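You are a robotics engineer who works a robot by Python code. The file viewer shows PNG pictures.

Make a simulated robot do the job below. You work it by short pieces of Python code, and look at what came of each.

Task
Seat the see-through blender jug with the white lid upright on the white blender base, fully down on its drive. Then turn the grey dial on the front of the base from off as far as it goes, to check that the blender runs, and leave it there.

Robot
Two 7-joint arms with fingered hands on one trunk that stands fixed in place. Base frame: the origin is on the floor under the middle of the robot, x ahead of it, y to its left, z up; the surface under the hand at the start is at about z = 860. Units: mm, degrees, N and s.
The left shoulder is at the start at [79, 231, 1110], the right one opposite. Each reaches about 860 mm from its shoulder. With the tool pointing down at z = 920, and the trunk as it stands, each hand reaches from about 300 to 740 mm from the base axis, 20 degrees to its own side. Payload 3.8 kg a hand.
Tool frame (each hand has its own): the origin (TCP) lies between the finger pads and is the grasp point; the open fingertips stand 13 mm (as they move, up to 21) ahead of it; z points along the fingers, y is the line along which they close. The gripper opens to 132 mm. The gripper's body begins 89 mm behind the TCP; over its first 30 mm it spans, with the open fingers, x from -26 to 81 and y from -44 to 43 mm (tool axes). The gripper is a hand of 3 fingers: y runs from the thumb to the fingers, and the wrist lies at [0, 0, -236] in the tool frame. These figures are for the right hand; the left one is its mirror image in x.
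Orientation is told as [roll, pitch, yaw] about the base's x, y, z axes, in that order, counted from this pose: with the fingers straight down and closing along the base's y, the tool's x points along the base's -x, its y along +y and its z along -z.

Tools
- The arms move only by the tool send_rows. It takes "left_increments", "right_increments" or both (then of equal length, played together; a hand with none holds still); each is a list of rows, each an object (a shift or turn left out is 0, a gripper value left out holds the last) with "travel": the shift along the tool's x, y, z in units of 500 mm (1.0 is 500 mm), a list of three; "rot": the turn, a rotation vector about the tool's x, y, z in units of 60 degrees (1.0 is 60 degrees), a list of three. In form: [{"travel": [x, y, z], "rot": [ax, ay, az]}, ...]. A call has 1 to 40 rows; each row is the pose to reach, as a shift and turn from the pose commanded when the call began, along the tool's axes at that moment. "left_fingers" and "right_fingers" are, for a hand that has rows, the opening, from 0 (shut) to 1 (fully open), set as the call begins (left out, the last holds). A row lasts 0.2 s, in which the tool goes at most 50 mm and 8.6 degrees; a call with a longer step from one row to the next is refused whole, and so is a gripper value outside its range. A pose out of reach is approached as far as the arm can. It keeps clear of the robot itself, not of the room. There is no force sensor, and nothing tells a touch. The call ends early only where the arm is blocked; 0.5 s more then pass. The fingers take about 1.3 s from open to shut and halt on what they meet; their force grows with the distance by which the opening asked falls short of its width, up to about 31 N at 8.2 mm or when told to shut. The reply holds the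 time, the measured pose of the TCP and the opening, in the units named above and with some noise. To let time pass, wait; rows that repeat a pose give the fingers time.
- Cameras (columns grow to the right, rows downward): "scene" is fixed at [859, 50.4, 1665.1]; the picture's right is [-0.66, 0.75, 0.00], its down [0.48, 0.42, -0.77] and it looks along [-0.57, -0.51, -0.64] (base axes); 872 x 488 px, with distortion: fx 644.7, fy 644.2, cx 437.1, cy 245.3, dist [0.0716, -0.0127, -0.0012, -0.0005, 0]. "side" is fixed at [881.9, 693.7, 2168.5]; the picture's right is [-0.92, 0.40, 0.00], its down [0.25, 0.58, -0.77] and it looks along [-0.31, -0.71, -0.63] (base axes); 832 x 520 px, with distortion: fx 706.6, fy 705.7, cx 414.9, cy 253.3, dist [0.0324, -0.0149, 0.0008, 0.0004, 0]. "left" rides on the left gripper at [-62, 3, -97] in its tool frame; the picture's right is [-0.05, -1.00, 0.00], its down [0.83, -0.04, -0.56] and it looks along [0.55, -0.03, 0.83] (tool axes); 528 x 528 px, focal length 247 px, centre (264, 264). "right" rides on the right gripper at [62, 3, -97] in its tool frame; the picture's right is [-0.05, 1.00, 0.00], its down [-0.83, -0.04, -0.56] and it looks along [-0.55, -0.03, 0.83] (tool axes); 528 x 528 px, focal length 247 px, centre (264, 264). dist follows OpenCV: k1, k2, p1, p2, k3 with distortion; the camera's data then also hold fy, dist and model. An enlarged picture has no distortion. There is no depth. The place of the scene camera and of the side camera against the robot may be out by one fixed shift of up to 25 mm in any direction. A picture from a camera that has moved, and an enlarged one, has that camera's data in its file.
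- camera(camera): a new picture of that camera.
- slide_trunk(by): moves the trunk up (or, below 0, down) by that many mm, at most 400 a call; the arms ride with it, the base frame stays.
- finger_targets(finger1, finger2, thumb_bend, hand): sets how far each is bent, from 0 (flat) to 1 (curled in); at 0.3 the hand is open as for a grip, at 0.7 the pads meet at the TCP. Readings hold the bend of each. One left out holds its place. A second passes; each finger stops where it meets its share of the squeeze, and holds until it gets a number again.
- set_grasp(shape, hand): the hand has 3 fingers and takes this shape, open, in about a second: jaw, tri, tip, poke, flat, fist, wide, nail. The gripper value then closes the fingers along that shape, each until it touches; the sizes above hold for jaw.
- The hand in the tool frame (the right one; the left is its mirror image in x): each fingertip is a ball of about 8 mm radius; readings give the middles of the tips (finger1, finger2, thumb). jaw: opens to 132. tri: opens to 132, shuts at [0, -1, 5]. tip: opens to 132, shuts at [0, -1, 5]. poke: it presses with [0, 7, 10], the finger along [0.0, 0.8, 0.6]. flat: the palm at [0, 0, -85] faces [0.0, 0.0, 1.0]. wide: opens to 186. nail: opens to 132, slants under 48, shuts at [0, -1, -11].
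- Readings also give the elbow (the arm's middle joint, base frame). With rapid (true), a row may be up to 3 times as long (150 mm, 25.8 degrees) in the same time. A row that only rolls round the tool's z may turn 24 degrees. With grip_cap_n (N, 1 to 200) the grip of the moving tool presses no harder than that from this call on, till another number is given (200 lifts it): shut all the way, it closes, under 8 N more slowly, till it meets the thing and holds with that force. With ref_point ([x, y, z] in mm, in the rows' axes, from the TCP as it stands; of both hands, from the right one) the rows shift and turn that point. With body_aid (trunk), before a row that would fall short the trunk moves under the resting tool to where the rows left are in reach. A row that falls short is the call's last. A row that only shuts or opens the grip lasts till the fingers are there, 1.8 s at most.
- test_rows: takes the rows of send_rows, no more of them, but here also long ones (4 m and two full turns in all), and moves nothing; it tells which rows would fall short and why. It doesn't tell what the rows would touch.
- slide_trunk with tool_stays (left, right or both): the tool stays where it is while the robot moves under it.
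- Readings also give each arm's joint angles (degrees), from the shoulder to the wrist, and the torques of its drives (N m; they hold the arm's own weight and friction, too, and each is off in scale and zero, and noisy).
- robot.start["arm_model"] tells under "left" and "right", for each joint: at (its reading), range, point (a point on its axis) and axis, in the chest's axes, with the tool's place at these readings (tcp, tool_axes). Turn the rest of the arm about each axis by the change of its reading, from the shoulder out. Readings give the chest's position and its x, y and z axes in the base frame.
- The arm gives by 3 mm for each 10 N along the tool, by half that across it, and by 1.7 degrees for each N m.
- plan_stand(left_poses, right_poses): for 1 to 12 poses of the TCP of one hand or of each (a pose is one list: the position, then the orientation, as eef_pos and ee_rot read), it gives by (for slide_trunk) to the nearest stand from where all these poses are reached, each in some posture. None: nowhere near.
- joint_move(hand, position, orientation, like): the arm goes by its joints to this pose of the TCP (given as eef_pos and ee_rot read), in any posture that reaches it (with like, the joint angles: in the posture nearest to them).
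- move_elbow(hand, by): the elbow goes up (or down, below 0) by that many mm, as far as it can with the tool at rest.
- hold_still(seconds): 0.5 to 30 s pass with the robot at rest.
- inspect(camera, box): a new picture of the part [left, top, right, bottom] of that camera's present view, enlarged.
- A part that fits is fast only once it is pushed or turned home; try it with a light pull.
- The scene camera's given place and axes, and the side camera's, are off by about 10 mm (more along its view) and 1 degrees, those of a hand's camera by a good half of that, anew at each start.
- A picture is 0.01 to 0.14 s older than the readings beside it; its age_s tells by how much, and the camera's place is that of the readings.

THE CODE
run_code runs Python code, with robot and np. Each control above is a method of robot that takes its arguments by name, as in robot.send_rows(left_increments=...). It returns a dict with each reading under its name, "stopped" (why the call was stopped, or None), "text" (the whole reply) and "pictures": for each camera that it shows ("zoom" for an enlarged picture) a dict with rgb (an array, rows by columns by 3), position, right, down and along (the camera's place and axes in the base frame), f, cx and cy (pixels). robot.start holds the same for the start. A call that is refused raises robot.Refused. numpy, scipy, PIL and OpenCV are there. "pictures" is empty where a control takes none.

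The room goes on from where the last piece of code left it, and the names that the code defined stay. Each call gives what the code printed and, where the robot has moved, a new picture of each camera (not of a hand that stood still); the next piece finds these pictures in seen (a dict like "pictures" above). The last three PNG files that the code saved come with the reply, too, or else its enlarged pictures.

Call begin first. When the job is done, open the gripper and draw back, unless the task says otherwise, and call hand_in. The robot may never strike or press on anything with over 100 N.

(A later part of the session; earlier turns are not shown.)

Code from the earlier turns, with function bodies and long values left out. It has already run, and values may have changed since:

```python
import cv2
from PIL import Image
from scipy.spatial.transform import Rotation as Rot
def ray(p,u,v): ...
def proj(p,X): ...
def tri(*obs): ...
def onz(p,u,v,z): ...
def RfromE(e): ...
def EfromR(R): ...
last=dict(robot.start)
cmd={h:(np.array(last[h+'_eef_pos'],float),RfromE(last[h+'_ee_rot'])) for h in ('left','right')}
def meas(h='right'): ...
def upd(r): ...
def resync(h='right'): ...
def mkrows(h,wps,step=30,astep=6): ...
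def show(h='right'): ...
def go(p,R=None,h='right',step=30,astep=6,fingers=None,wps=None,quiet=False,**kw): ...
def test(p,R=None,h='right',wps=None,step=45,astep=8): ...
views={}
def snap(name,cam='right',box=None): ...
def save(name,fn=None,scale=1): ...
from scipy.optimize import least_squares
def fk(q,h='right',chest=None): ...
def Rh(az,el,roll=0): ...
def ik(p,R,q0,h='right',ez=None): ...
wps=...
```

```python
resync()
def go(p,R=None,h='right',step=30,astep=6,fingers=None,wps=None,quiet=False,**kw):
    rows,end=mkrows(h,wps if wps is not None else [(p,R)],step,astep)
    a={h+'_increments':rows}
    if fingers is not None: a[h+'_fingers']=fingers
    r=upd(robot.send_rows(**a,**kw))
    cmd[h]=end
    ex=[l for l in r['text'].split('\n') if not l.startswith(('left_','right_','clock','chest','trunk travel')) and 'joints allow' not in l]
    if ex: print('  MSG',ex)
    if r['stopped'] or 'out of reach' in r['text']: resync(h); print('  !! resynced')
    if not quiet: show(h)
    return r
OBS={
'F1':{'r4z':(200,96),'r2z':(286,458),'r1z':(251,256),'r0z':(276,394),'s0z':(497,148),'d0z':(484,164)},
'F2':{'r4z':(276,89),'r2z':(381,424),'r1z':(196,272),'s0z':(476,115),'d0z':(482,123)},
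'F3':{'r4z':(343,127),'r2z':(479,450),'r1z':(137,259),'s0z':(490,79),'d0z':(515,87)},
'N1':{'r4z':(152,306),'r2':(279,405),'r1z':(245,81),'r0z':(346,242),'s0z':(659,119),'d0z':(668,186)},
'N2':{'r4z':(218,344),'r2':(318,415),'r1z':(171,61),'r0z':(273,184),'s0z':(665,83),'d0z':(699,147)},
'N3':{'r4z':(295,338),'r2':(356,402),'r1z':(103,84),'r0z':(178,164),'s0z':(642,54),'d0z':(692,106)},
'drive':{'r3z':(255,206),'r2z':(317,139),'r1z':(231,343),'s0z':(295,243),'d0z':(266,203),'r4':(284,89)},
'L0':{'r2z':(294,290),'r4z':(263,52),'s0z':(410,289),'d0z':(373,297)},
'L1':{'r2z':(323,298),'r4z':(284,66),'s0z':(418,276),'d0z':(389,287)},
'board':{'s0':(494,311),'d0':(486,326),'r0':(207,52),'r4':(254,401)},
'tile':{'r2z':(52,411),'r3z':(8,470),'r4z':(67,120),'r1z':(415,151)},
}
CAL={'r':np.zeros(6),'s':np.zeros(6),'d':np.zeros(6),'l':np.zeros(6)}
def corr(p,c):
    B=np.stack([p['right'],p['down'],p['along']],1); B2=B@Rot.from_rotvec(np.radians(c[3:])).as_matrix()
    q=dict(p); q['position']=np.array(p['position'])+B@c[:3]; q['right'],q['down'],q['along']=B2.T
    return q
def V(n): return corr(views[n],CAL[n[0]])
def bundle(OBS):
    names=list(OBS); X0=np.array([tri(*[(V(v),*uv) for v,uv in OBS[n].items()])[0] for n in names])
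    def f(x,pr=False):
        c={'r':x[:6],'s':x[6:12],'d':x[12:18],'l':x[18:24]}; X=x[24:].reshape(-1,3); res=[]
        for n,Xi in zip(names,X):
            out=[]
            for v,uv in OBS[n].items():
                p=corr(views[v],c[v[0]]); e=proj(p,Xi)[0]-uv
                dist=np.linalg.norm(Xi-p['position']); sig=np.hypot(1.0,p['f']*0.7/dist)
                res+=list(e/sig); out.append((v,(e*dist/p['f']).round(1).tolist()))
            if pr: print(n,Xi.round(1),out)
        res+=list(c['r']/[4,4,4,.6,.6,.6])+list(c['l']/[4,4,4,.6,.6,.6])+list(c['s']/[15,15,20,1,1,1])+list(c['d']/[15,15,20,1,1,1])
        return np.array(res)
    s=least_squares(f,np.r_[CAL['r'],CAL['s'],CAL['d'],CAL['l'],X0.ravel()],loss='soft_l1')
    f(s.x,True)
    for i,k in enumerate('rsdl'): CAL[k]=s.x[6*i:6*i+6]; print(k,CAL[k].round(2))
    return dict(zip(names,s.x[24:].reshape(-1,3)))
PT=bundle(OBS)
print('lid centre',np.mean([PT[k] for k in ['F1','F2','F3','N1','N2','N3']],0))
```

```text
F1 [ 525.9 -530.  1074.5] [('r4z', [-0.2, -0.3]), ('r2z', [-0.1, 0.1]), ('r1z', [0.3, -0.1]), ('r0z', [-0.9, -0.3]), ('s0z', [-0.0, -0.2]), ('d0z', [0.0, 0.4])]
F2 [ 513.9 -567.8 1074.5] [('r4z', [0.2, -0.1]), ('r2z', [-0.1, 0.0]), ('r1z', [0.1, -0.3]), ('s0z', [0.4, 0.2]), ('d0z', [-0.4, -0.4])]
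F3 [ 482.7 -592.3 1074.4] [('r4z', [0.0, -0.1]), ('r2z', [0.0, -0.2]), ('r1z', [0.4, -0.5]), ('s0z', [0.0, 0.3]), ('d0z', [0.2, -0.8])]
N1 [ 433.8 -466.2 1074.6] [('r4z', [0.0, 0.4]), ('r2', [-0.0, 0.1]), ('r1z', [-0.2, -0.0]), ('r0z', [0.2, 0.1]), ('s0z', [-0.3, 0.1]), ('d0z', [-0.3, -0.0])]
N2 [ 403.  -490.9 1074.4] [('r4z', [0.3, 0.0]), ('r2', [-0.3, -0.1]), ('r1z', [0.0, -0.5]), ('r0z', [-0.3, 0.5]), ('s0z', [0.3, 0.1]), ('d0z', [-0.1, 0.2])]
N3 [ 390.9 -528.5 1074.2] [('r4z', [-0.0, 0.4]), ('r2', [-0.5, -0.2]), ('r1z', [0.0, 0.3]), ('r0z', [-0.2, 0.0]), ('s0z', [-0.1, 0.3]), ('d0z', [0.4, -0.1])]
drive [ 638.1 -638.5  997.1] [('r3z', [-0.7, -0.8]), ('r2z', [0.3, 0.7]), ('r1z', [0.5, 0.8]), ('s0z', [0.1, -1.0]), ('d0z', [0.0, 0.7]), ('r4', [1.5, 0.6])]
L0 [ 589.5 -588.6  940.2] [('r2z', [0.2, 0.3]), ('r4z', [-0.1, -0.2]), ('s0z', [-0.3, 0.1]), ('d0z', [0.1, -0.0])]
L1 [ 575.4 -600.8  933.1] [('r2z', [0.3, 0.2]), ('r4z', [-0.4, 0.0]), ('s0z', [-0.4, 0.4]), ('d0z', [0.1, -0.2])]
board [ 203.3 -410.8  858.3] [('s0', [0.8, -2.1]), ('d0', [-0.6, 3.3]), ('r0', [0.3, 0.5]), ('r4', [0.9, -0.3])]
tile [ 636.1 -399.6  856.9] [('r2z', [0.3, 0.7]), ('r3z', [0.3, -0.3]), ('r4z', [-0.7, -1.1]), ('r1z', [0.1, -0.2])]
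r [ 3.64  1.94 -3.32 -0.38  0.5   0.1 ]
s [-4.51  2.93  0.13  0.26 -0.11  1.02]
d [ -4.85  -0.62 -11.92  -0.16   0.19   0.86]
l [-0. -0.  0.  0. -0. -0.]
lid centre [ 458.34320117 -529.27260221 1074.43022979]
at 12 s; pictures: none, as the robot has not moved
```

```python
def circ(c,r,n=72):
    a=np.linspace(0,2*np.pi,n+1); return np.array(c)+r*np.stack([np.cos(a),np.sin(a),0*a],1)
def overlay(name,curves,fn=None,scale=1.6):
    im=cv2.resize(views[name]['rgb'],None,fx=scale,fy=scale,interpolation=cv2.INTER_CUBIC).copy()
    cols=[(255,0,0),(0,255,0),(0,128,255),(255,255,0),(255,0,255),(0,255,255)]
    for i,c in enumerate(curves):
        uv=(proj(V(name),c)+.5)*scale-.5
        if len(uv)==1: cv2.drawMarker(im,tuple(int(round(x)) for x in uv[0]),cols[i%6],cv2.MARKER_CROSS,10,1)
        else:
            for a in uv: cv2.circle(im,(int(a[0]*16),int(a[1]*16)),12,cols[i%6],-1,cv2.LINE_AA,4)
    if fn!='':Image.fromarray(im).save(fn or name+'_ov.png')
    return im
J=np.array([458.3,-529.3]); B=np.array([638.1,-638.5])
# radius of silhouettes
def silr(name,u,v,c):
    o,d=ray(V(name),u,v); w=np.array(c)-o[:2]; t=w@d[:2]/(d[:2]@d[:2]); X=o+t*d
    return round(float(np.linalg.norm(X[:2]-c)),1),round(float(X[2]),1)
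print('jug side view',[silr('d0z',u,v,J) for u,v in [(467,150),(715,142),(483,200),(495,265),(709,190),(697,270),(686,335),(683,390),(538,410)]])
print('jug scene view',[silr('s0z',u,v,J) for u,v in [(467,115),(679,100),(485,165),(510,220),(535,272),(674,130),(668,200),(661,255),(671,295),(541,295)]])
print('disc',[silr('d0z',u,v,B) for u,v in [(202,222),(334,212),(232,207),(299,204)]],[silr('s0z',u,v,B) for u,v in [(236,265),(360,245)]])
print('disc r3',[onz(V('r3z'),u,v,985) for u,v in [(167,208),(344,208),(256,120),(256,297)]])
print('handle',onz(V('r4z'),66,142,1040),tri((V('r4z'),66,140),(V('d0z'),513,275),(V('s0z'),565,236)))
print('dial tip',tri((V('r3z'),255,400),(V('r2z'),288,342),(V('d0z'),421,325),(V('s0z'),456,298)))
print('bag tie',tri((V('s0z'),458,100),(V('r1'),130,234),(V('r0'),38,207)))
print('roll top',tri((V('s0'),138,168),(V('d0'),305,181)))
overlay('d0z',[circ([*J,1072],78),circ([*J,857],52),circ([*J,890],50),circ([*J,1000],60),circ([*B,985],42),circ([*B,972],42)])
overlay('s0z',[circ([*J,1072],78),circ([*J,857],52),circ([*J,890],50),circ([*J,1000],60),circ([*B,985],42),circ([*B,972],42)])
```

```text
jug side view [(74.3, 1071.8), (75.8, 1066.1), (67.5, 1030.2), (63.9, 975.2), (71.4, 1027.1), (62.5, 959.7), (54.2, 902.5), (50.9, 852.2), (44.7, 842.2)]
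jug scene view [(73.6, 1082.2), (75.5, 1063.5), (69.6, 1032.3), (61.0, 971.3), (51.2, 908.1), (69.7, 1034.4), (59.5, 961.6), (49.0, 899.8), (53.2, 850.1), (50.4, 880.2)]
disc [(40.8, 991.7), (41.3, 982.2), (21.0, 999.2), (20.4, 992.7)] [(41.3, 998.6), (40.6, 972.7)]
disc r3 [array([ 666. , -608.6,  985. ]), array([ 608.6, -668.1,  985. ]), array([ 666.6, -667.1,  985. ]), array([ 607.1, -609.8,  985. ])]
handle [ 543.4 -446.1 1040. ] (array([ 538.4, -450.4, 1054.4]), [0.6, 1.8, 2.1])
dial tip (array([ 566.2, -566.4,  926.3]), [1.9, 1.5, 0.7, 0.4])
bag tie (array([ 416.1, -761.5,  913. ]), [3.9, 3.0, 1.2])
roll top (array([ 503.9, -931.6, 1082.7]), [0.2, 0.2])
at 12 s; pictures: d0z_ov.png, s0z_ov.png
```

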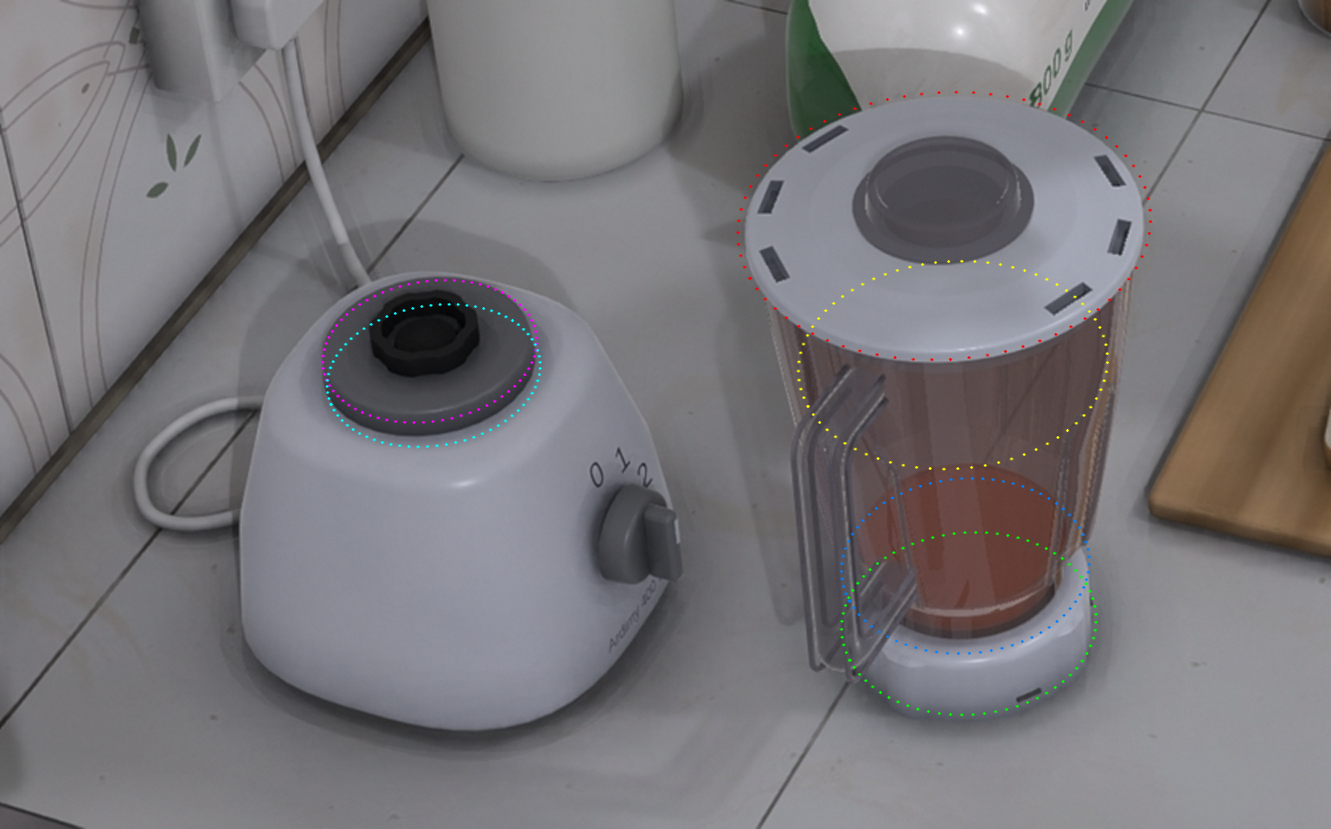

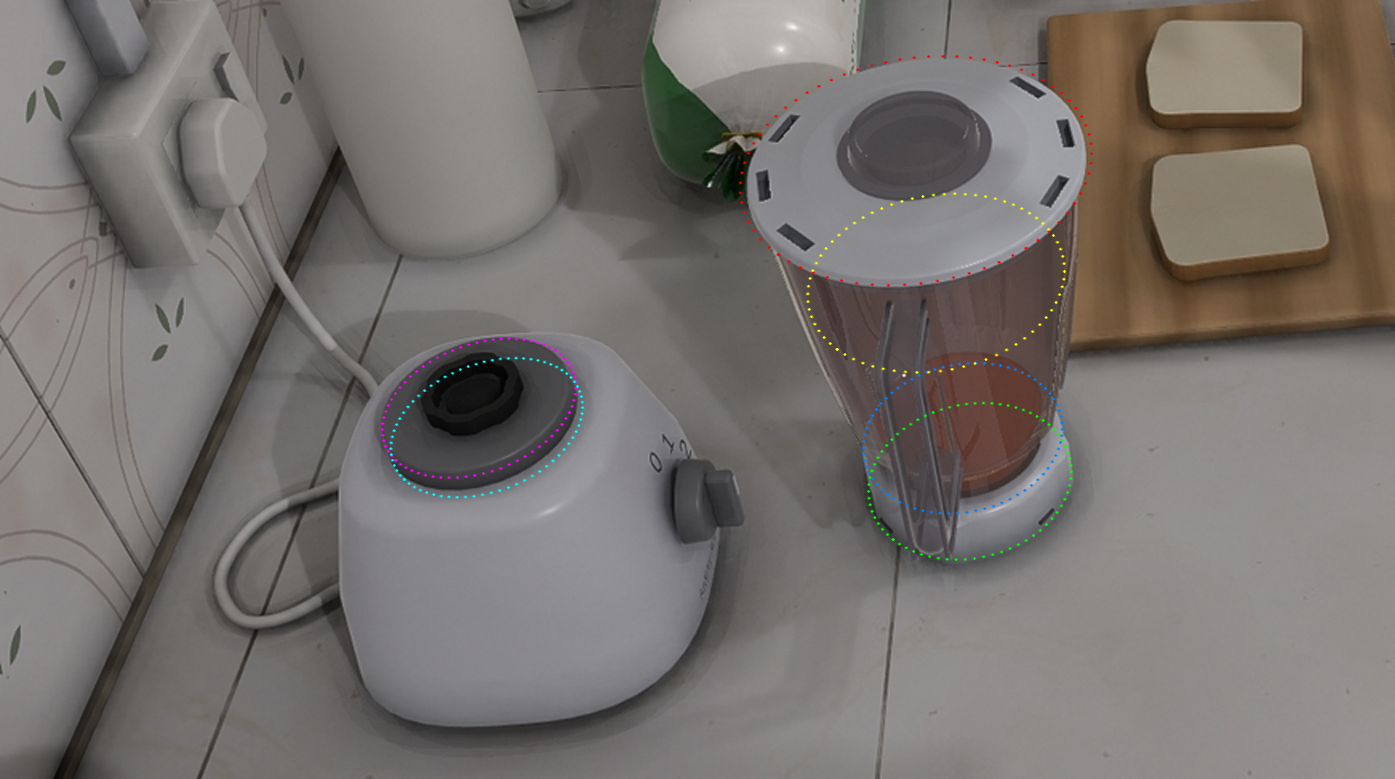

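```python
AZ=-15
def fwd(az): return np.array([np.cos(np.radians(az)),np.sin(np.radians(az)),0])
def JP(back,z,c=None,az=None):
    c=J if c is None else c
    return np.array([*c,z])-back*fwd(AZ if az is None else az)
wps=[(JP(50,1190),Rh(AZ,20)),(JP(85,1150),Rh(AZ,0)),(JP(85,975),None),(JP(-3,975),None),(JP(-3,1130),None),(JP(-3,1130,B,-25),Rh(-25,0)),(JP(-3,1095,B,-25),None)]
test(None,wps=wps)
q=np.array(last['right_joint angles'])
Rc=None
for p,R in wps:
    Rc=Rc if R is None else R
    q,e,pts=ik(p,Rc,q); print(p.round(),q.round(),round(e,1),pts[3].round(),pts[5].round())
```

```text
24 right hand would fall short: row 8, 9, 10, 11, 12, 13 (row 8: joint 4 at its end (1 is at the shoulder); short by 12.0 mm and 5.0 degrees; another posture of the arm reaches the last pose; with body_aid the robot looks for a place from which the rows are in reach)
right fingertips at the last pose, as now bent (base frame): [[614.0, -707.0, 1107.0], [614.0, -707.0, 1083.0], [676.0, -571.0, 1095.0]]
[ 410. -516. 1190.] [  28.   73.   68.  129. -116.  102.  -64.] 0.0 [ 122. -550.  996.] [ 195. -459. 1271.]
[ 376. -507. 1150.] [ -60.   58.   88.  144. -164.   26.   -2.] 7.9 [-148. -495. 1144.] [ 149. -457. 1153.]
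[ 376. -507.  975.] [ -21.   32.   44.  144. -164.   24.  -51.] 0.0 [-139. -426.  894.] [ 148. -446.  975.]
[ 461. -530.  975.] [  -4.   40.   39.  132. -164.   31.  -54.] 0.0 [ -46. -465.  866.] [ 233. -469.  975.]
[ 461. -530. 1130.] [  -4.   61.   59.  135. -144.   50.  -49.] 0.0 [  -2. -538.  959.] [ 233. -469. 1130.]
[ 641. -640. 1130.] [  38.   70.   24.   93. -159.   43.  -54.] 0.0 [ 172. -530.  974.] [ 427. -540. 1130.]
[ 641. -640. 1095.] [  36.   65.   24.   94. -162.   41.  -54.] 0.0 [ 166. -523.  950.] [ 427. -540. 1095.]
at 12 s; pictures: scene, side
```

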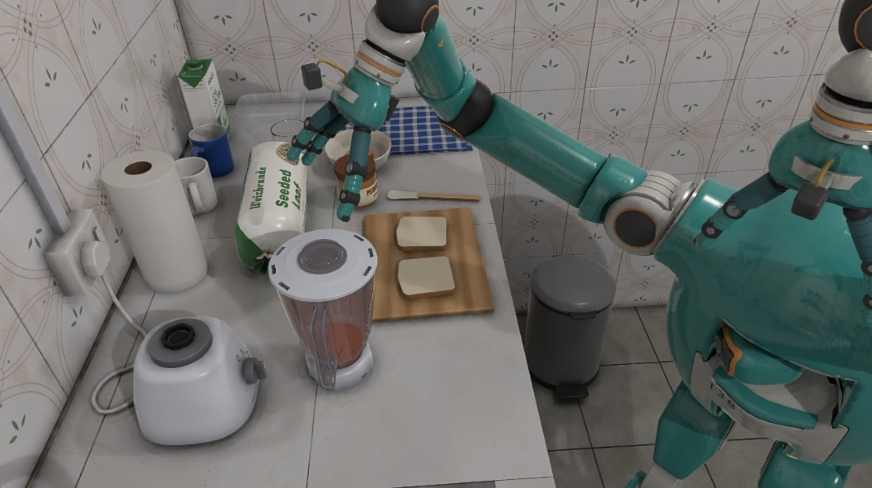

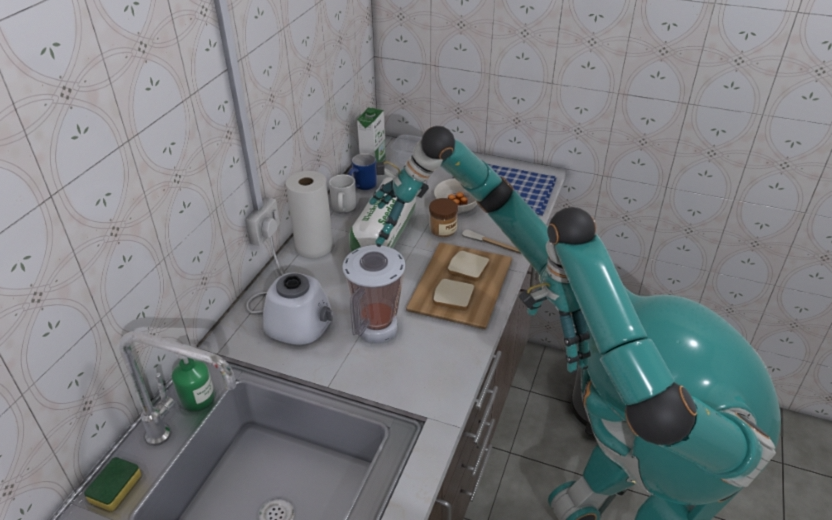

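```python
r=upd(robot.slide_trunk(by=85)); print(r['text'])
r=upd(robot.set_grasp(shape='wide',hand='right'))
resync('right'); resync('left'); show(); print(last['right_fingertips'])
wps=[(JP(50,1190),Rh(AZ,20)),(JP(85,1150),Rh(AZ,0)),(JP(85,975),None),(JP(-3,975),None),(JP(-3,1130),None),(JP(-3,1130,B,-25),Rh(-25,0)),(JP(-3,1095,B,-25),None)]
test(None,wps=wps)
```

```text
clock: 13.7
left_eef_pos: [304.4, -17.7, 1334.3]
left_ee_rot: [0.0, 0.1, 0.0]
left_opening: 131.7
left_shape: jaw
left_bend: [0.3, 0.3, 0.3]
left_fingertips: [[-12.3, 73.5, 5.4], [12.0, 74.2, 5.7], [0.2, -75.2, 4.3]]
left_joint angles: [139.7, 37.4, -62.5, 77.4, -49.4, 115.1, -3.6]
left_joint torques: [11.12, 4.81, 3.71, -3.61, 0.06, 0.12, 0.21]
left_elbow: [263.2, 241.9, 1427.9]
right_eef_pos: [440.5, -526.4, 1288.5]
right_ee_rot: [0.1, 33.8, 160.9]
right_opening: 131.8
right_shape: jaw
right_bend: [0.3, 0.3, 0.3]
right_fingertips: [[12.5, 74.1, 4.7], [-11.4, 74.1, 4.8], [0.2, -75.5, 3.9]]
right_joint angles: [18.2, 122.9, 15.8, 85.9, -72.8, 82.9, -62.4]
right_joint torques: [5.61, 12.07, 5.63, -3.1, -0.19, -0.42, -0.01]
right_elbow: [48.5, -508.6, 1355.9]
trunk travel left (down, up): [-471.0, 10.0]
chest position: [-7.5, -0.6, 1174.6]
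chest axes: [[0.9845, 0.0, -0.1753], [0.0, 1.0, 0.0002], [0.1753, -0.0002, 0.9845]]
right pos [440.7, -525.7, 1289.8] rot [0.2, 33.8, 161.0] open 185.5 | cmd [ 440.7 -525.7 1289.8] [  0.2  33.8 161. ] | stopped None
   q [18.2, 122.9, 15.8, 85.9, -72.8, 83.0, -62.4] tq [5.9, 11.4, 5.29, -2.72, -0.24, -0.42, 0.02] elbow [47.2, -506.2, 1353.1] t 14.6
[[11.8, 101.4, -12.4], [-12.0, 102.2, -12.3], [0.2, -100.9, -15.0]]
24 every row is in reach
right fingertips at the last pose, as now bent (base frame): [[586.0, -729.0, 1108.0], [586.0, -729.0, 1084.0], [670.0, -544.0, 1096.0]]
at 15 s; pictures: scene, right, left, side
```

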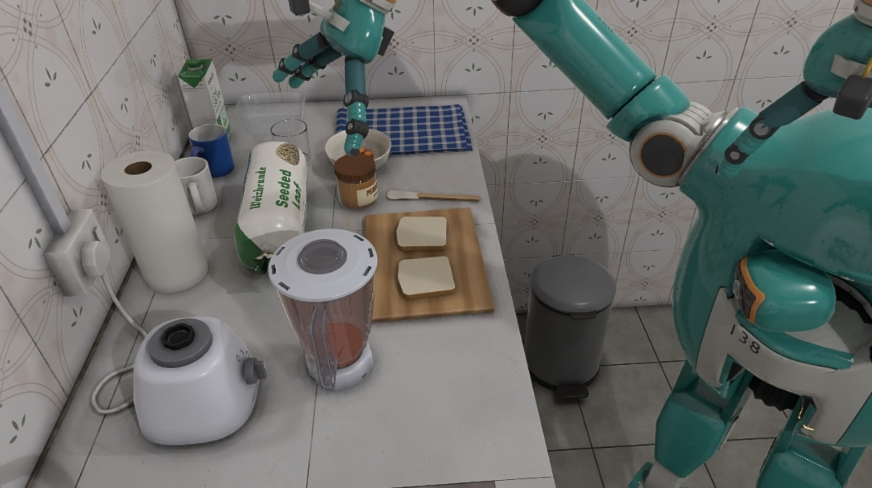

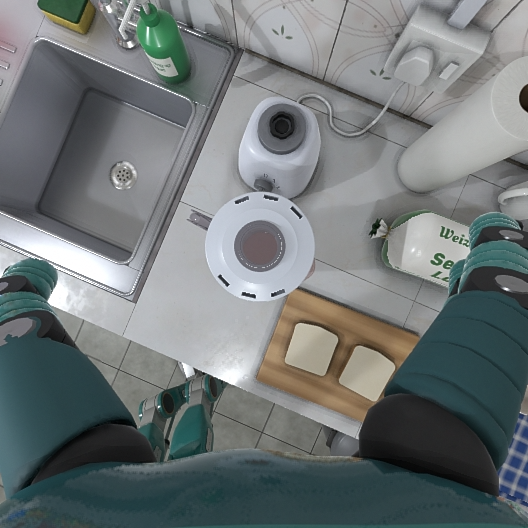

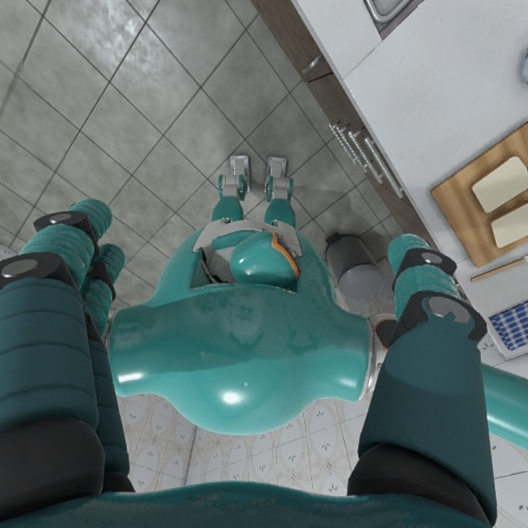

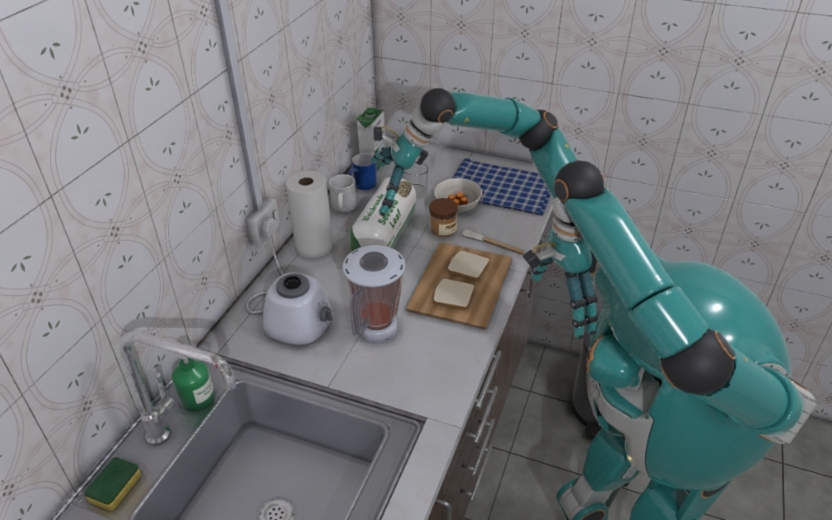

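```python
r=go(None,wps=[(JP(50,1200),Rh(AZ,20)),(JP(85,1150),Rh(AZ,0)),(JP(90,1050),None)])
```

```text
code8:12: UserWarning: Gimbal lock detected. Setting third angle to zero since it is not possible to uniquely determine all angles.
  if not quiet: show(h)
right pos [371.2, -506.5, 1049.1] rot [179.1, 89.8, -16.1] open 185.6 | cmd [ 371.4 -506.  1050. ] [-165.   90.    0.] | stopped None
   q [-17.0, 23.2, 38.0, 138.8, -149.2, 32.8, -80.3] tq [-1.09, 6.08, 3.12, 4.3, -0.15, -0.92, 0.0] elbow [-115.6, -382.2, 908.9] t 18.2
at 18 s; pictures: scene, right, side
```

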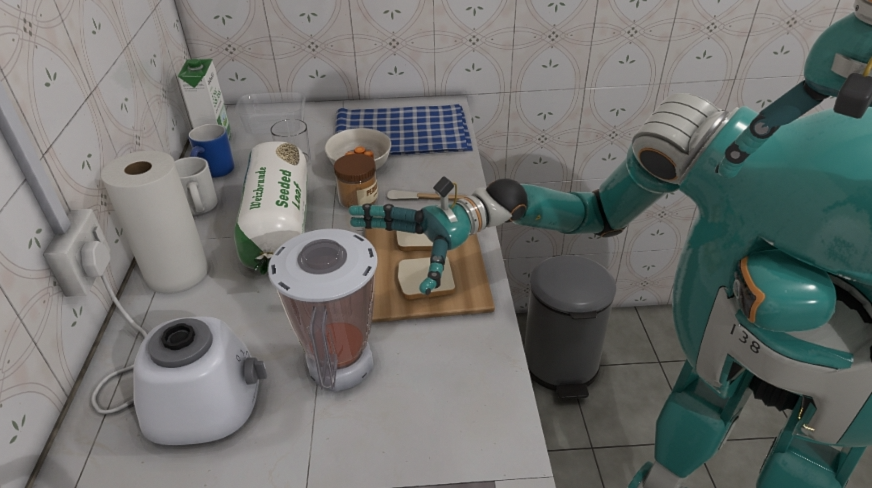

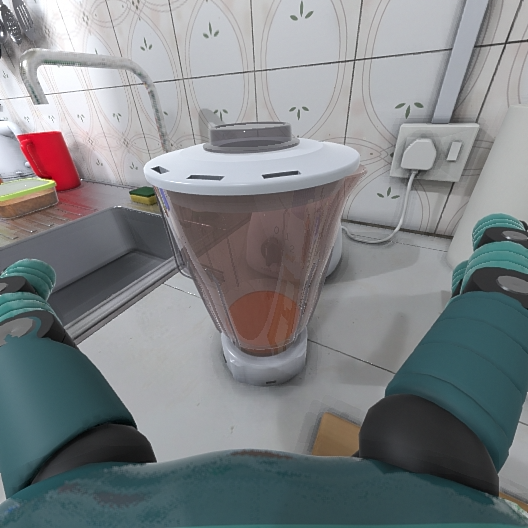

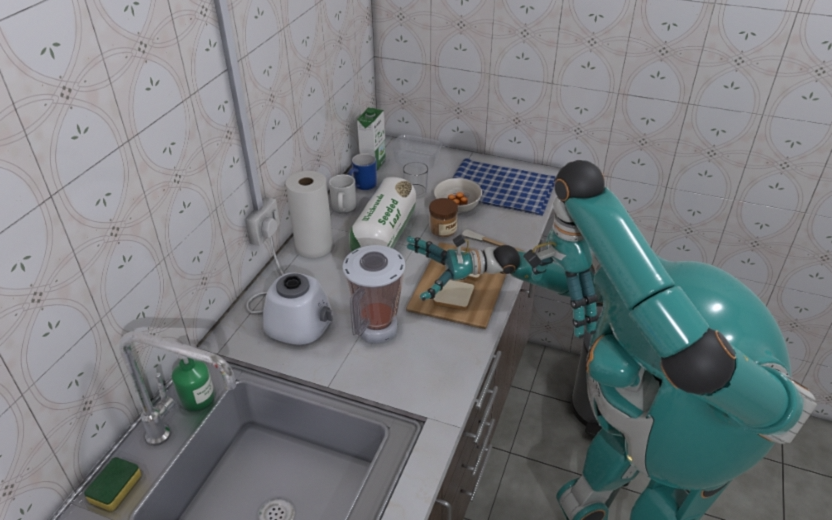

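```python
import warnings; warnings.filterwarnings('ignore')
def azel(R):
    z=R[:,2]; az=np.degrees(np.arctan2(z[1],z[0])); el=-np.degrees(np.arcsin(z[2]))
    ro=np.degrees(Rot.from_matrix(Rh(az,el).T@R).as_rotvec()[2]); return np.round([az,el,ro],1)
def show(h='right'):
    print(h,'pos',last[h+'_eef_pos'],'az/el/roll',azel(meas(h)[1]),'open',last[h+'_opening'],'| cmd',cmd[h][0].round(1),azel(cmd[h][1]),'| stopped',last.get('stopped'))
    print('   q',last[h+'_joint angles'],'tq',last[h+'_joint torques'],'elbow',last[h+'_elbow'],'t',last['clock'])
snap('r5'); snap('r5z',box=[120,105,410,395])
r=upd(robot.move_elbow(hand='right',by=110)); show()
r=go(JP(90,978))
snap('r6')
cs=[circ([*J,1072],75),circ([*J,857],52),circ([*J,890],47),circ([*J,975],62),circ([*J,1030],69)]
overlay('r5z',cs); overlay('r6',cs)
```

```text
right pos [371.5, -505.9, 1049.4] az/el/roll [-15.3  -0.2   0. ] open 185.6 | cmd [ 371.4 -506.  1050. ] [-15.  -0.   0.] | stopped None
   q [68.8, -3.8, 116.3, 140.0, -137.8, 108.2, -164.1] tq [8.87, 4.38, -4.56, 3.44, 0.77, -0.16, 0.05] elbow [284.8, -189.5, 986.2] t 21.0
right pos [372.6, -506.9, 977.7] az/el/roll [-15.   -0.2   0. ] open 185.6 | cmd [ 371.4 -506.   978. ] [-15.  -0.   0.] | stopped None
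   q [56.4, -12.5, 114.0, 131.6, -126.5, 94.8, -167.3] tq [8.24, 2.76, -3.45, 4.37, 0.83, -0.27, -0.01] elbow [230.1, -162.7, 934.5] t 22.0
at 22 s; pictures: scene, right, side, r5z_ov.png, r6_ov.png
```

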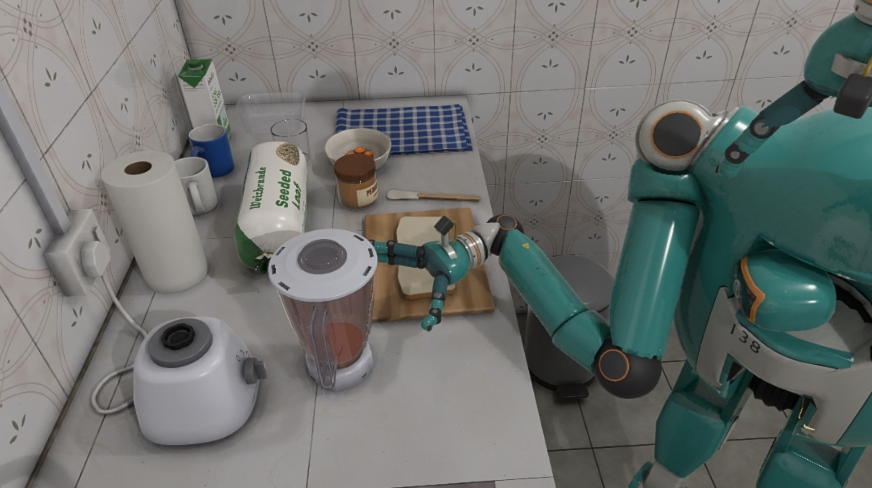

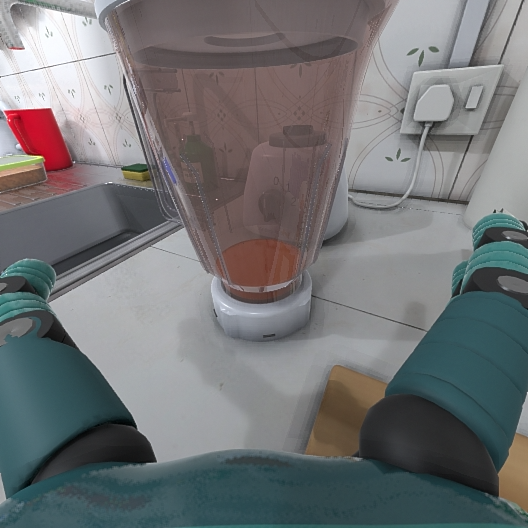

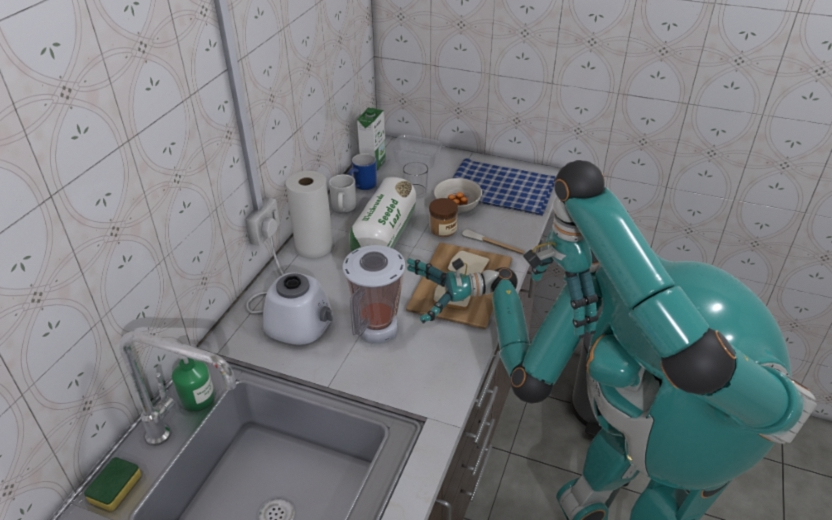

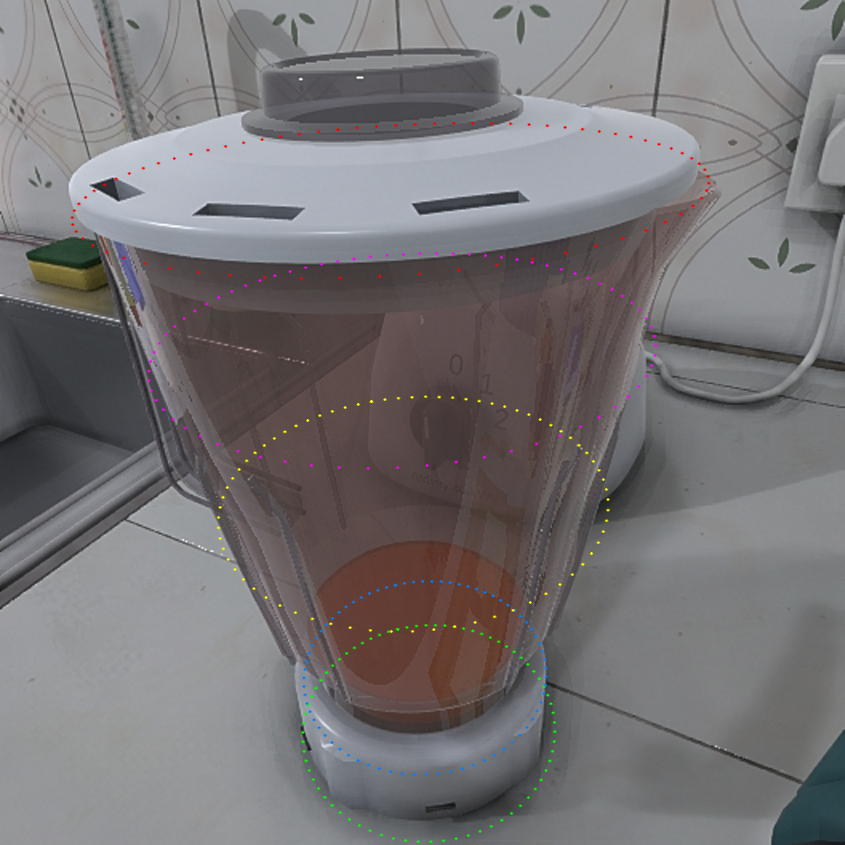

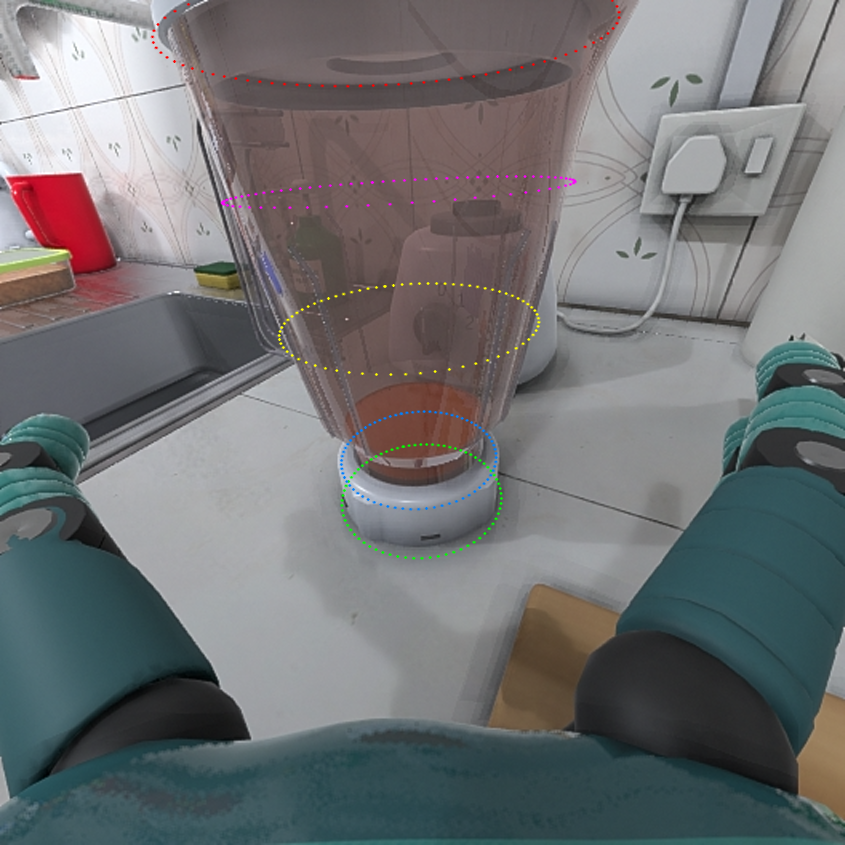

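```python
k=1/1.6
def sc(u,v,k=1/1.6): return ((u+.5)*k-.5,(v+.5)*k-.5)
OBS['N1']['r5z']=sc(118,188); OBS['N2']['r5z']=sc(249,211); OBS['N3']['r5z']=sc(470,202)
OBS['L0']['r5z']=sc(456,364); OBS['L1']['r5z']=sc(487,383)
OBS['drive']['r6']=sc(477,203)
OBS['fs1']={'r5z':sc(440,807),'r6':sc(430,537),'r0z':(353,53)}
OBS['fs2']={'r5z':sc(305,738),'r0z':(428,110),'s0z':(655,323),'d0z':(643,434)}
OBS['tile']['r5z']=sc(126,520); OBS['tile']['r6']=sc(243,395)
PT=bundle(OBS)
print('lid centre',np.mean([PT[k] for k in ['F1','F2','F3','N1','N2','N3']],0))
for name,p,R in [('pre',JP(90,1050),Rh(AZ,0)),('pre',JP(90,978),Rh(AZ,0)),('grasp',JP(-3,978),Rh(AZ,0)),('seat',JP(-3,1100,B,-25),Rh(-25,0))]:
    print(name)
    for ez in (950,1000,1050,1100,1150):
        q,e,pts=ik(np.array(p),R,np.array([-30,50,40,130,-100,-10,-100.]),ez=ez)
        print('  ',q.round(),round(e,1),pts[3].round(),pts[5].round())
```

```text
F1 [ 524.  -529.  1081.2] [('r4z', [-0.4, -0.6]), ('r2z', [-0.0, 0.3]), ('r1z', [-0.0, 0.0]), ('r0z', [-0.7, -0.4]), ('s0z', [0.0, -0.1]), ('d0z', [0.0, 0.6])]
F2 [ 512.2 -566.8 1081.3] [('r4z', [-0.1, -0.3]), ('r2z', [0.1, 0.2]), ('r1z', [-0.3, -0.2]), ('s0z', [0.4, 0.3]), ('d0z', [-0.5, -0.2])]
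F3 [ 481.1 -591.2 1081.2] [('r4z', [-0.2, -0.3]), ('r2z', [0.2, 0.0]), ('r1z', [0.0, -0.4]), ('s0z', [-0.1, 0.5]), ('d0z', [0.1, -0.5])]
N1 [ 432.  -465.6 1081.2] [('r4z', [-0.2, 0.1]), ('r2', [0.1, 0.2]), ('r1z', [-0.5, 0.1]), ('r0z', [0.5, -0.0]), ('s0z', [-0.1, -0.1]), ('d0z', [-0.2, -0.0]), ('r5z', [0.0, 0.0])]
N2 [ 401.3 -490.2 1081.1] [('r4z', [-0.0, -0.2]), ('r2', [-0.2, 0.2]), ('r1z', [-0.2, -0.4]), ('r0z', [0.1, 0.5]), ('s0z', [0.4, -0.0]), ('d0z', [-0.0, 0.2]), ('r5z', [0.4, -0.1])]
N3 [ 389.4 -527.7 1081.2] [('r4z', [-0.4, 0.2]), ('r2', [-0.4, 0.2]), ('r1z', [-0.1, 0.4]), ('r0z', [0.2, 0.1]), ('s0z', [-0.1, 0.2]), ('d0z', [0.4, -0.0]), ('r5z', [0.7, -0.1])]
drive [ 636.  -636.7 1005.3] [('r3z', [-0.6, -0.2]), ('r2z', [0.4, 0.8]), ('r1z', [-0.0, 1.7]), ('s0z', [0.0, -1.0]), ('d0z', [-0.1, 0.6]), ('r4', [1.1, -0.2]), ('r6', [-0.8, 1.1])]
L0 [ 587.4 -587.1  948.8] [('r2z', [0.1, 0.6]), ('r4z', [-0.8, -0.7]), ('s0z', [-0.1, 0.1]), ('d0z', [0.0, -0.1]), ('r5z', [0.8, 0.3])]
L1 [ 573.4 -599.   942.2] [('r2z', [0.1, 0.6]), ('r4z', [-1.3, -0.6]), ('s0z', [-0.3, 0.2]), ('d0z', [0.0, -0.4]), ('r5z', [0.9, 0.5])]
board [ 201.8 -411.4  865.6] [('s0', [1.0, -2.2]), ('d0', [-0.4, 3.7]), ('r0', [0.1, 0.6]), ('r4', [0.8, -0.4])]
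tile [ 634.5 -397.9  860.5] [('r2z', [0.2, 0.7]), ('r3z', [0.3, -1.1]), ('r4z', [-0.9, -0.6]), ('r1z', [-0.3, -1.2]), ('r5z', [0.5, -0.1]), ('r6', [-2.3, -1.0])]
fs1 [ 406.7 -520.7  869.4] [('r5z', [0.7, 0.3]), ('r6', [-0.4, -0.9]), ('r0z', [0.5, -0.1])]
fs2 [ 450.4 -477.9  868.5] [('r5z', [0.1, 0.2]), ('r0z', [0.4, 0.1]), ('s0z', [-0.4, 0.1]), ('d0z', [0.2, -0.3])]
r [ 3.22  4.03 -9.45 -0.36  0.59 -0.05]
s [-2.25  1.9  -0.03  0.53 -0.18  1.15]
d [ -2.82   4.39 -11.05   0.19   0.17   0.84]
l [-0.  0.  0. -0. -0.  0.]
lid centre [ 456.67411143 -528.41987166 1081.20408502]
pre
   [ -24.   33.   34.  139. -164.   28.  -59.] 0.4 [-137. -425.  947.] [ 143. -445. 1050.]
   [ -25.   35.   34.  138. -164.   27.  -56.] 4.9 [-143. -437.  961.] [ 141. -450. 1054.]
   [ -27.   38.   35.  138. -164.   26.  -53.] 9.5 [-148. -448.  976.] [ 139. -456. 1058.]
   [ -42.   63.   26.  138.  -36.  -36. -168.] 0.0 [-141. -523. 1100.] [ 143. -445. 1050.]
   [ -48.   72.   25.  137.  -44.  -43. -154.] 0.0 [-122. -540. 1150.] [ 143. -445. 1050.]
pre
   [ -24.   25.   27.  130. -164.   16.  -69.] 2.1 [-146. -386.  926.] [ 142. -447.  979.]
   [ -32.   47.   16.  130.  -48.  -25. -172.] 1.3 [-153. -475. 1011.] [ 143. -445.  976.]
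   [ -35.   56.   12.  130.  -54.  -33. -160.] 0.0 [-141. -504. 1050.] [ 143. -445.  978.]
   [ -38.   68.    8.  130.  -58.  -44. -149.] 0.0 [-115. -535. 1100.] [ 143. -445.  978.]
   [ -39.   80.    2.  130.  -59.  -55. -140.] 0.0 [ -75. -556. 1150.] [ 143. -445.  978.]
grasp
   [ -15.   54.    9.  116.  -44.  -27. -172.] 5.6 [ -63. -507.  999.] [ 233. -470.  970.]
   [ -16.   57.    8.  117.  -41.  -29. -172.] 1.3 [ -61. -515. 1011.] [ 233. -469.  976.]
   [ -17.   66.    3.  117.  -46.  -35. -160.] 0.0 [ -49. -537. 1050.] [ 233. -469.  978.]
   [ -17.   77.   -5.  117.  -49.  -44. -148.] 0.0 [ -26. -557. 1100.] [ 233. -469.  978.]
   [ -12.   88.  -17.  117.  -50.  -54. -137.] 0.0 [   8. -566. 1150.] [ 233. -469.  978.]
seat
   [  30.   73.  -17.   80.  -23.  -29. -172.] 14.5 [ 128. -537. 1088.] [ 426. -542. 1080.]
   [  31.   75.  -20.   81.  -21.  -30. -172.] 10.3 [ 128. -540. 1099.] [ 426. -542. 1085.]
   [  32.   77.  -22.   82.  -18.  -31. -172.] 6.2 [ 128. -542. 1110.] [ 426. -541. 1091.]
   [  34.   79.  -25.   82.  -16.  -32. -172.] 2.1 [ 128. -544. 1120.] [ 426. -540. 1097.]
   [ -66.  141.   28.   73.  -19.  -44. -104.] 0.8 [ 198. -474. 1280.] [ 427. -540. 1099.]
at 22 s; pictures: none, as the robot has not moved
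```

```python
J=np.array([456.7,-528.4]); B=np.array([636.0,-636.7])
for name,p,R in [('up',JP(0,1300),Rh(AZ,0)),('pre',JP(85,1150),Rh(AZ,0)),('pre',JP(85,985),Rh(AZ,0)),('grasp',JP(-3,985),Rh(AZ,0)),('lift',JP(-3,1140),Rh(AZ,0)),('seat',JP(-3,1105,B,-15),Rh(-15,0)),('seat25',JP(-3,1105,B,-25),Rh(-25,0))]:
    print(name)
    for ez in (950,1000,1050,1100,1150,1200):
      for q0 in ([-20,60,10,120,130,30,20.],[0,40,40,120,30,-30,100.]):
        q,e,pts=ik(np.array(p),R,np.array(q0),ez=ez)
        if e<1: print('  ',q.round(),round(e,1),pts[3].round())
test(None,wps=[(JP(95,1170),None),(JP(0,1300),None)])
```

```text
up
   [ 43.  42.  49. 128.  33. -90.  90.] 0.1 [ 209. -447. 1002.]
   [ 17.  64.  45. 126.  41. -69. 117.] 0.0 [  80. -537. 1050.]
   [  2.  74.  48. 126.  42. -59. 130.] 0.0 [  26. -559. 1100.]
   [-15.  81.  55. 125.  40. -51. 141.] 0.0 [ -11. -566. 1150.]
   [-35.  87.  67. 124.  35. -44. 153.] 0.0 [ -37. -563. 1200.]
pre
   [-22.  48.  47. 144.  26. -43. 130.] 0.5 [-109. -492. 1000.]
   [-31.  55.  47. 144.  16. -40. 146.] 0.0 [-128. -511. 1050.]
   [-39.  61.  48. 143.   5. -38. 162.] 0.0 [-138. -525. 1100.]
   [-60.  73.  55. 142. 163.  40.  14.] 0.0 [-134. -536. 1200.]
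pre
   [-27.  34.  23. 131. 164.  18. -31.] 0.7 [-151. -426.  957.]
   [-26.  32.  24. 131.  -9. -17. 141.] 0.0 [-150. -419.  950.]
   [-31.  44.  18. 131. 141.  23.  -2.] 0.0 [-152. -467. 1000.]
   [-30.  42.  19. 131. -34. -22. 172.] 0.8 [-153. -459.  991.]
   [-35.  56.  14. 130. 129.  33.  17.] 0.0 [-139. -505. 1050.]
   [-38.  68.   9. 130. 124.  43.  29.] 0.0 [-115. -535. 1100.]
   [-40.  80.   4. 130. 122.  54.  39.] 0.0 [ -78. -555. 1150.]
   [-40.  94.  -3. 130. 123.  66.  48.] 0.0 [ -24. -564. 1200.]
grasp
   [-12.  43.  17. 118. 164.  22. -28.] 0.2 [ -66. -469.  952.]
   [-12.  42.  18. 119. -15. -22. 150.] 0.0 [ -66. -467.  950.]
   [-16.  54.  11. 118. 145.  27.  -1.] 0.0 [ -65. -507. 1000.]
   [-18.  65.   5. 118. 136.  35.  17.] 0.0 [ -52. -537. 1050.]
   [-18.  76.  -3. 118. 132.  43.  30.] 0.0 [ -30. -556. 1100.]
   [-15.  88. -13. 118. 131.  53.  41.] 0.0 [   2. -566. 1150.]
   [  5.  99. -41. 120. 132.  63.  52.] 0.0 [  47. -564. 1200.]
lift
   [  1.  44.  37. 130.  27. -48. 114.] 0.0 [   1. -479.  950.]
   [ -7.  54.  34. 130.  19. -42. 132.] 0.0 [ -29. -515. 1000.]
   [-15.  63.  33. 129.  10. -39. 149.] 0.0 [ -45. -538. 1050.]
   [-22.  72.  33. 129.   1. -38. 166.] 0.0 [ -53. -553. 1100.]
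   [-44.  87.  41. 128. 164.  41.  18.] 0.0 [ -46. -562. 1200.]
seat
   [ 42.  32.  45.  80.  41. -42.  57.] 0.5 [ 212. -403.  963.]
   [ 29.  52.  20.  79.  40. -25.  91.] 0.0 [ 145. -488. 1000.]
   [ 26.  65.   4.  79.  24. -17. 127.] 0.0 [ 121. -526. 1050.]
   [ 27.  76. -11.  79.  -5. -15. 171.] 0.0 [ 113. -545. 1100.]
   [ 33.  85. -30.  79. 151.  18.  29.] 0.0 [ 116. -552. 1150.]
   [ 53.  93. -62.  80. 139.  25.  54.] 0.0 [ 128. -548. 1200.]
seat25
   [ 42.  28.  41.  84.  19. -37.  74.] 0.2 [ 217. -384.  954.]
   [ 30.  52.  14.  83.   7. -30. 125.] 0.0 [ 149. -485. 1000.]
   [ 28.  65.  -1.  83.  -2. -30. 153.] 0.0 [ 131. -522. 1050.]
   [ 30.  74. -13.  83.  -8. -31. 172.] 0.6 [ 126. -539. 1093.]
   [ 39.  85. -36.  84. 164.  34.  16.] 0.5 [ 129. -548. 1151.]
   [ 58.  91. -66.  84. 160.  37.  34.] 0.0 [ 141. -544. 1200.]
9 right hand would fall short: row 4, 5, 6 (row 4: joint 4, 6 at its end (1 is at the shoulder); short by 39.0 mm and 0.0 degrees; another posture of the arm reaches the last pose; with body_aid the robot looks for a place from which the rows are in reach)
right fingertips at the last pose, as now bent (base frame): [[416.0, -624.0, 1312.0], [417.0, -624.0, 1288.0], [468.0, -427.0, 1300.0]]
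at 22 s; pictures: scene, side
```

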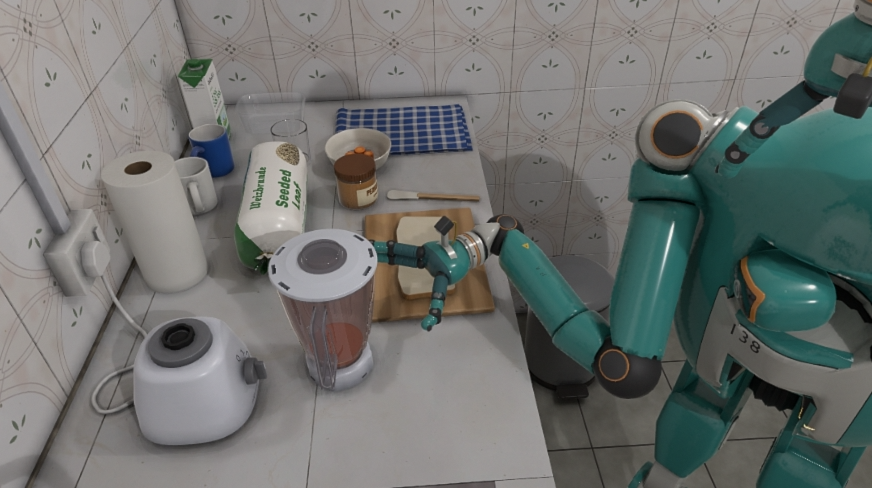

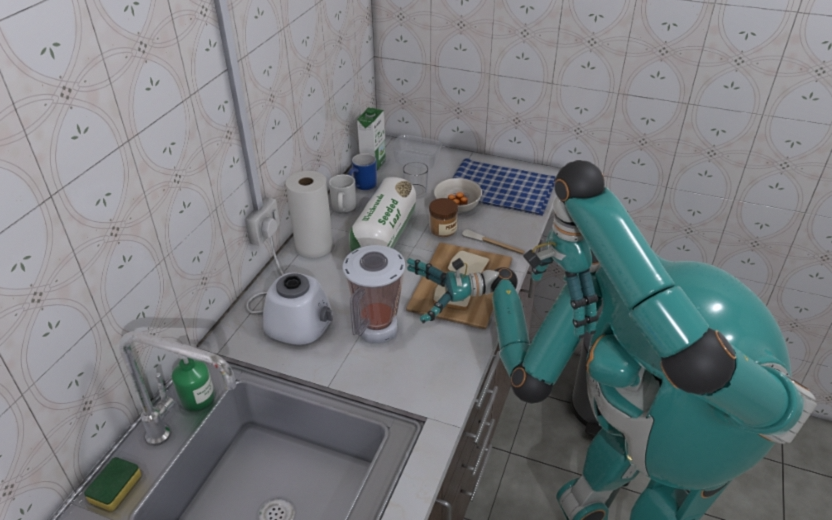

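```python
r=go(JP(90,1030))
r=upd(robot.move_elbow(hand='right',by=-70)); show()
wps=[(JP(90,985),None),(JP(-3,985),None),(JP(-3,1160),None),(JP(-3,1160,B,-20),Rh(-20,0)),(JP(-3,1100,B,-20),None)]
test(None,wps=wps)
```

```text
right pos [370.1, -506.8, 1029.2] az/el/roll [-15.4   0.1   0.1] open 185.6 | cmd [ 369.8 -505.1 1030. ] [-15.  -0.   0.] | stopped None
   q [52.7, -10.8, 103.9, 138.6, -129.9, 94.6, -155.1] tq [7.28, 3.2, -3.29, 3.58, 0.88, -0.38, -0.03] elbow [218.5, -174.0, 926.1] t 22.8
right pos [370.5, -506.5, 1029.1] az/el/roll [-15.2  -0.    0. ] open 185.6 | cmd [ 369.8 -505.1 1030. ] [-15.  -0.   0.] | stopped None
   q [23.1, -10.6, 74.6, 138.4, -125.9, 71.0, -137.2] tq [5.03, 2.91, -1.49, 4.16, 0.72, -0.71, -0.02] elbow [91.1, -204.4, 857.6] t 24.2
15 every row is in reach
right fingertips at the last pose, as now bent (base frame): [[591.0, -731.0, 1113.0], [591.0, -731.0, 1089.0], [660.0, -539.0, 1101.0]]
at 24 s; pictures: scene, right, side
```

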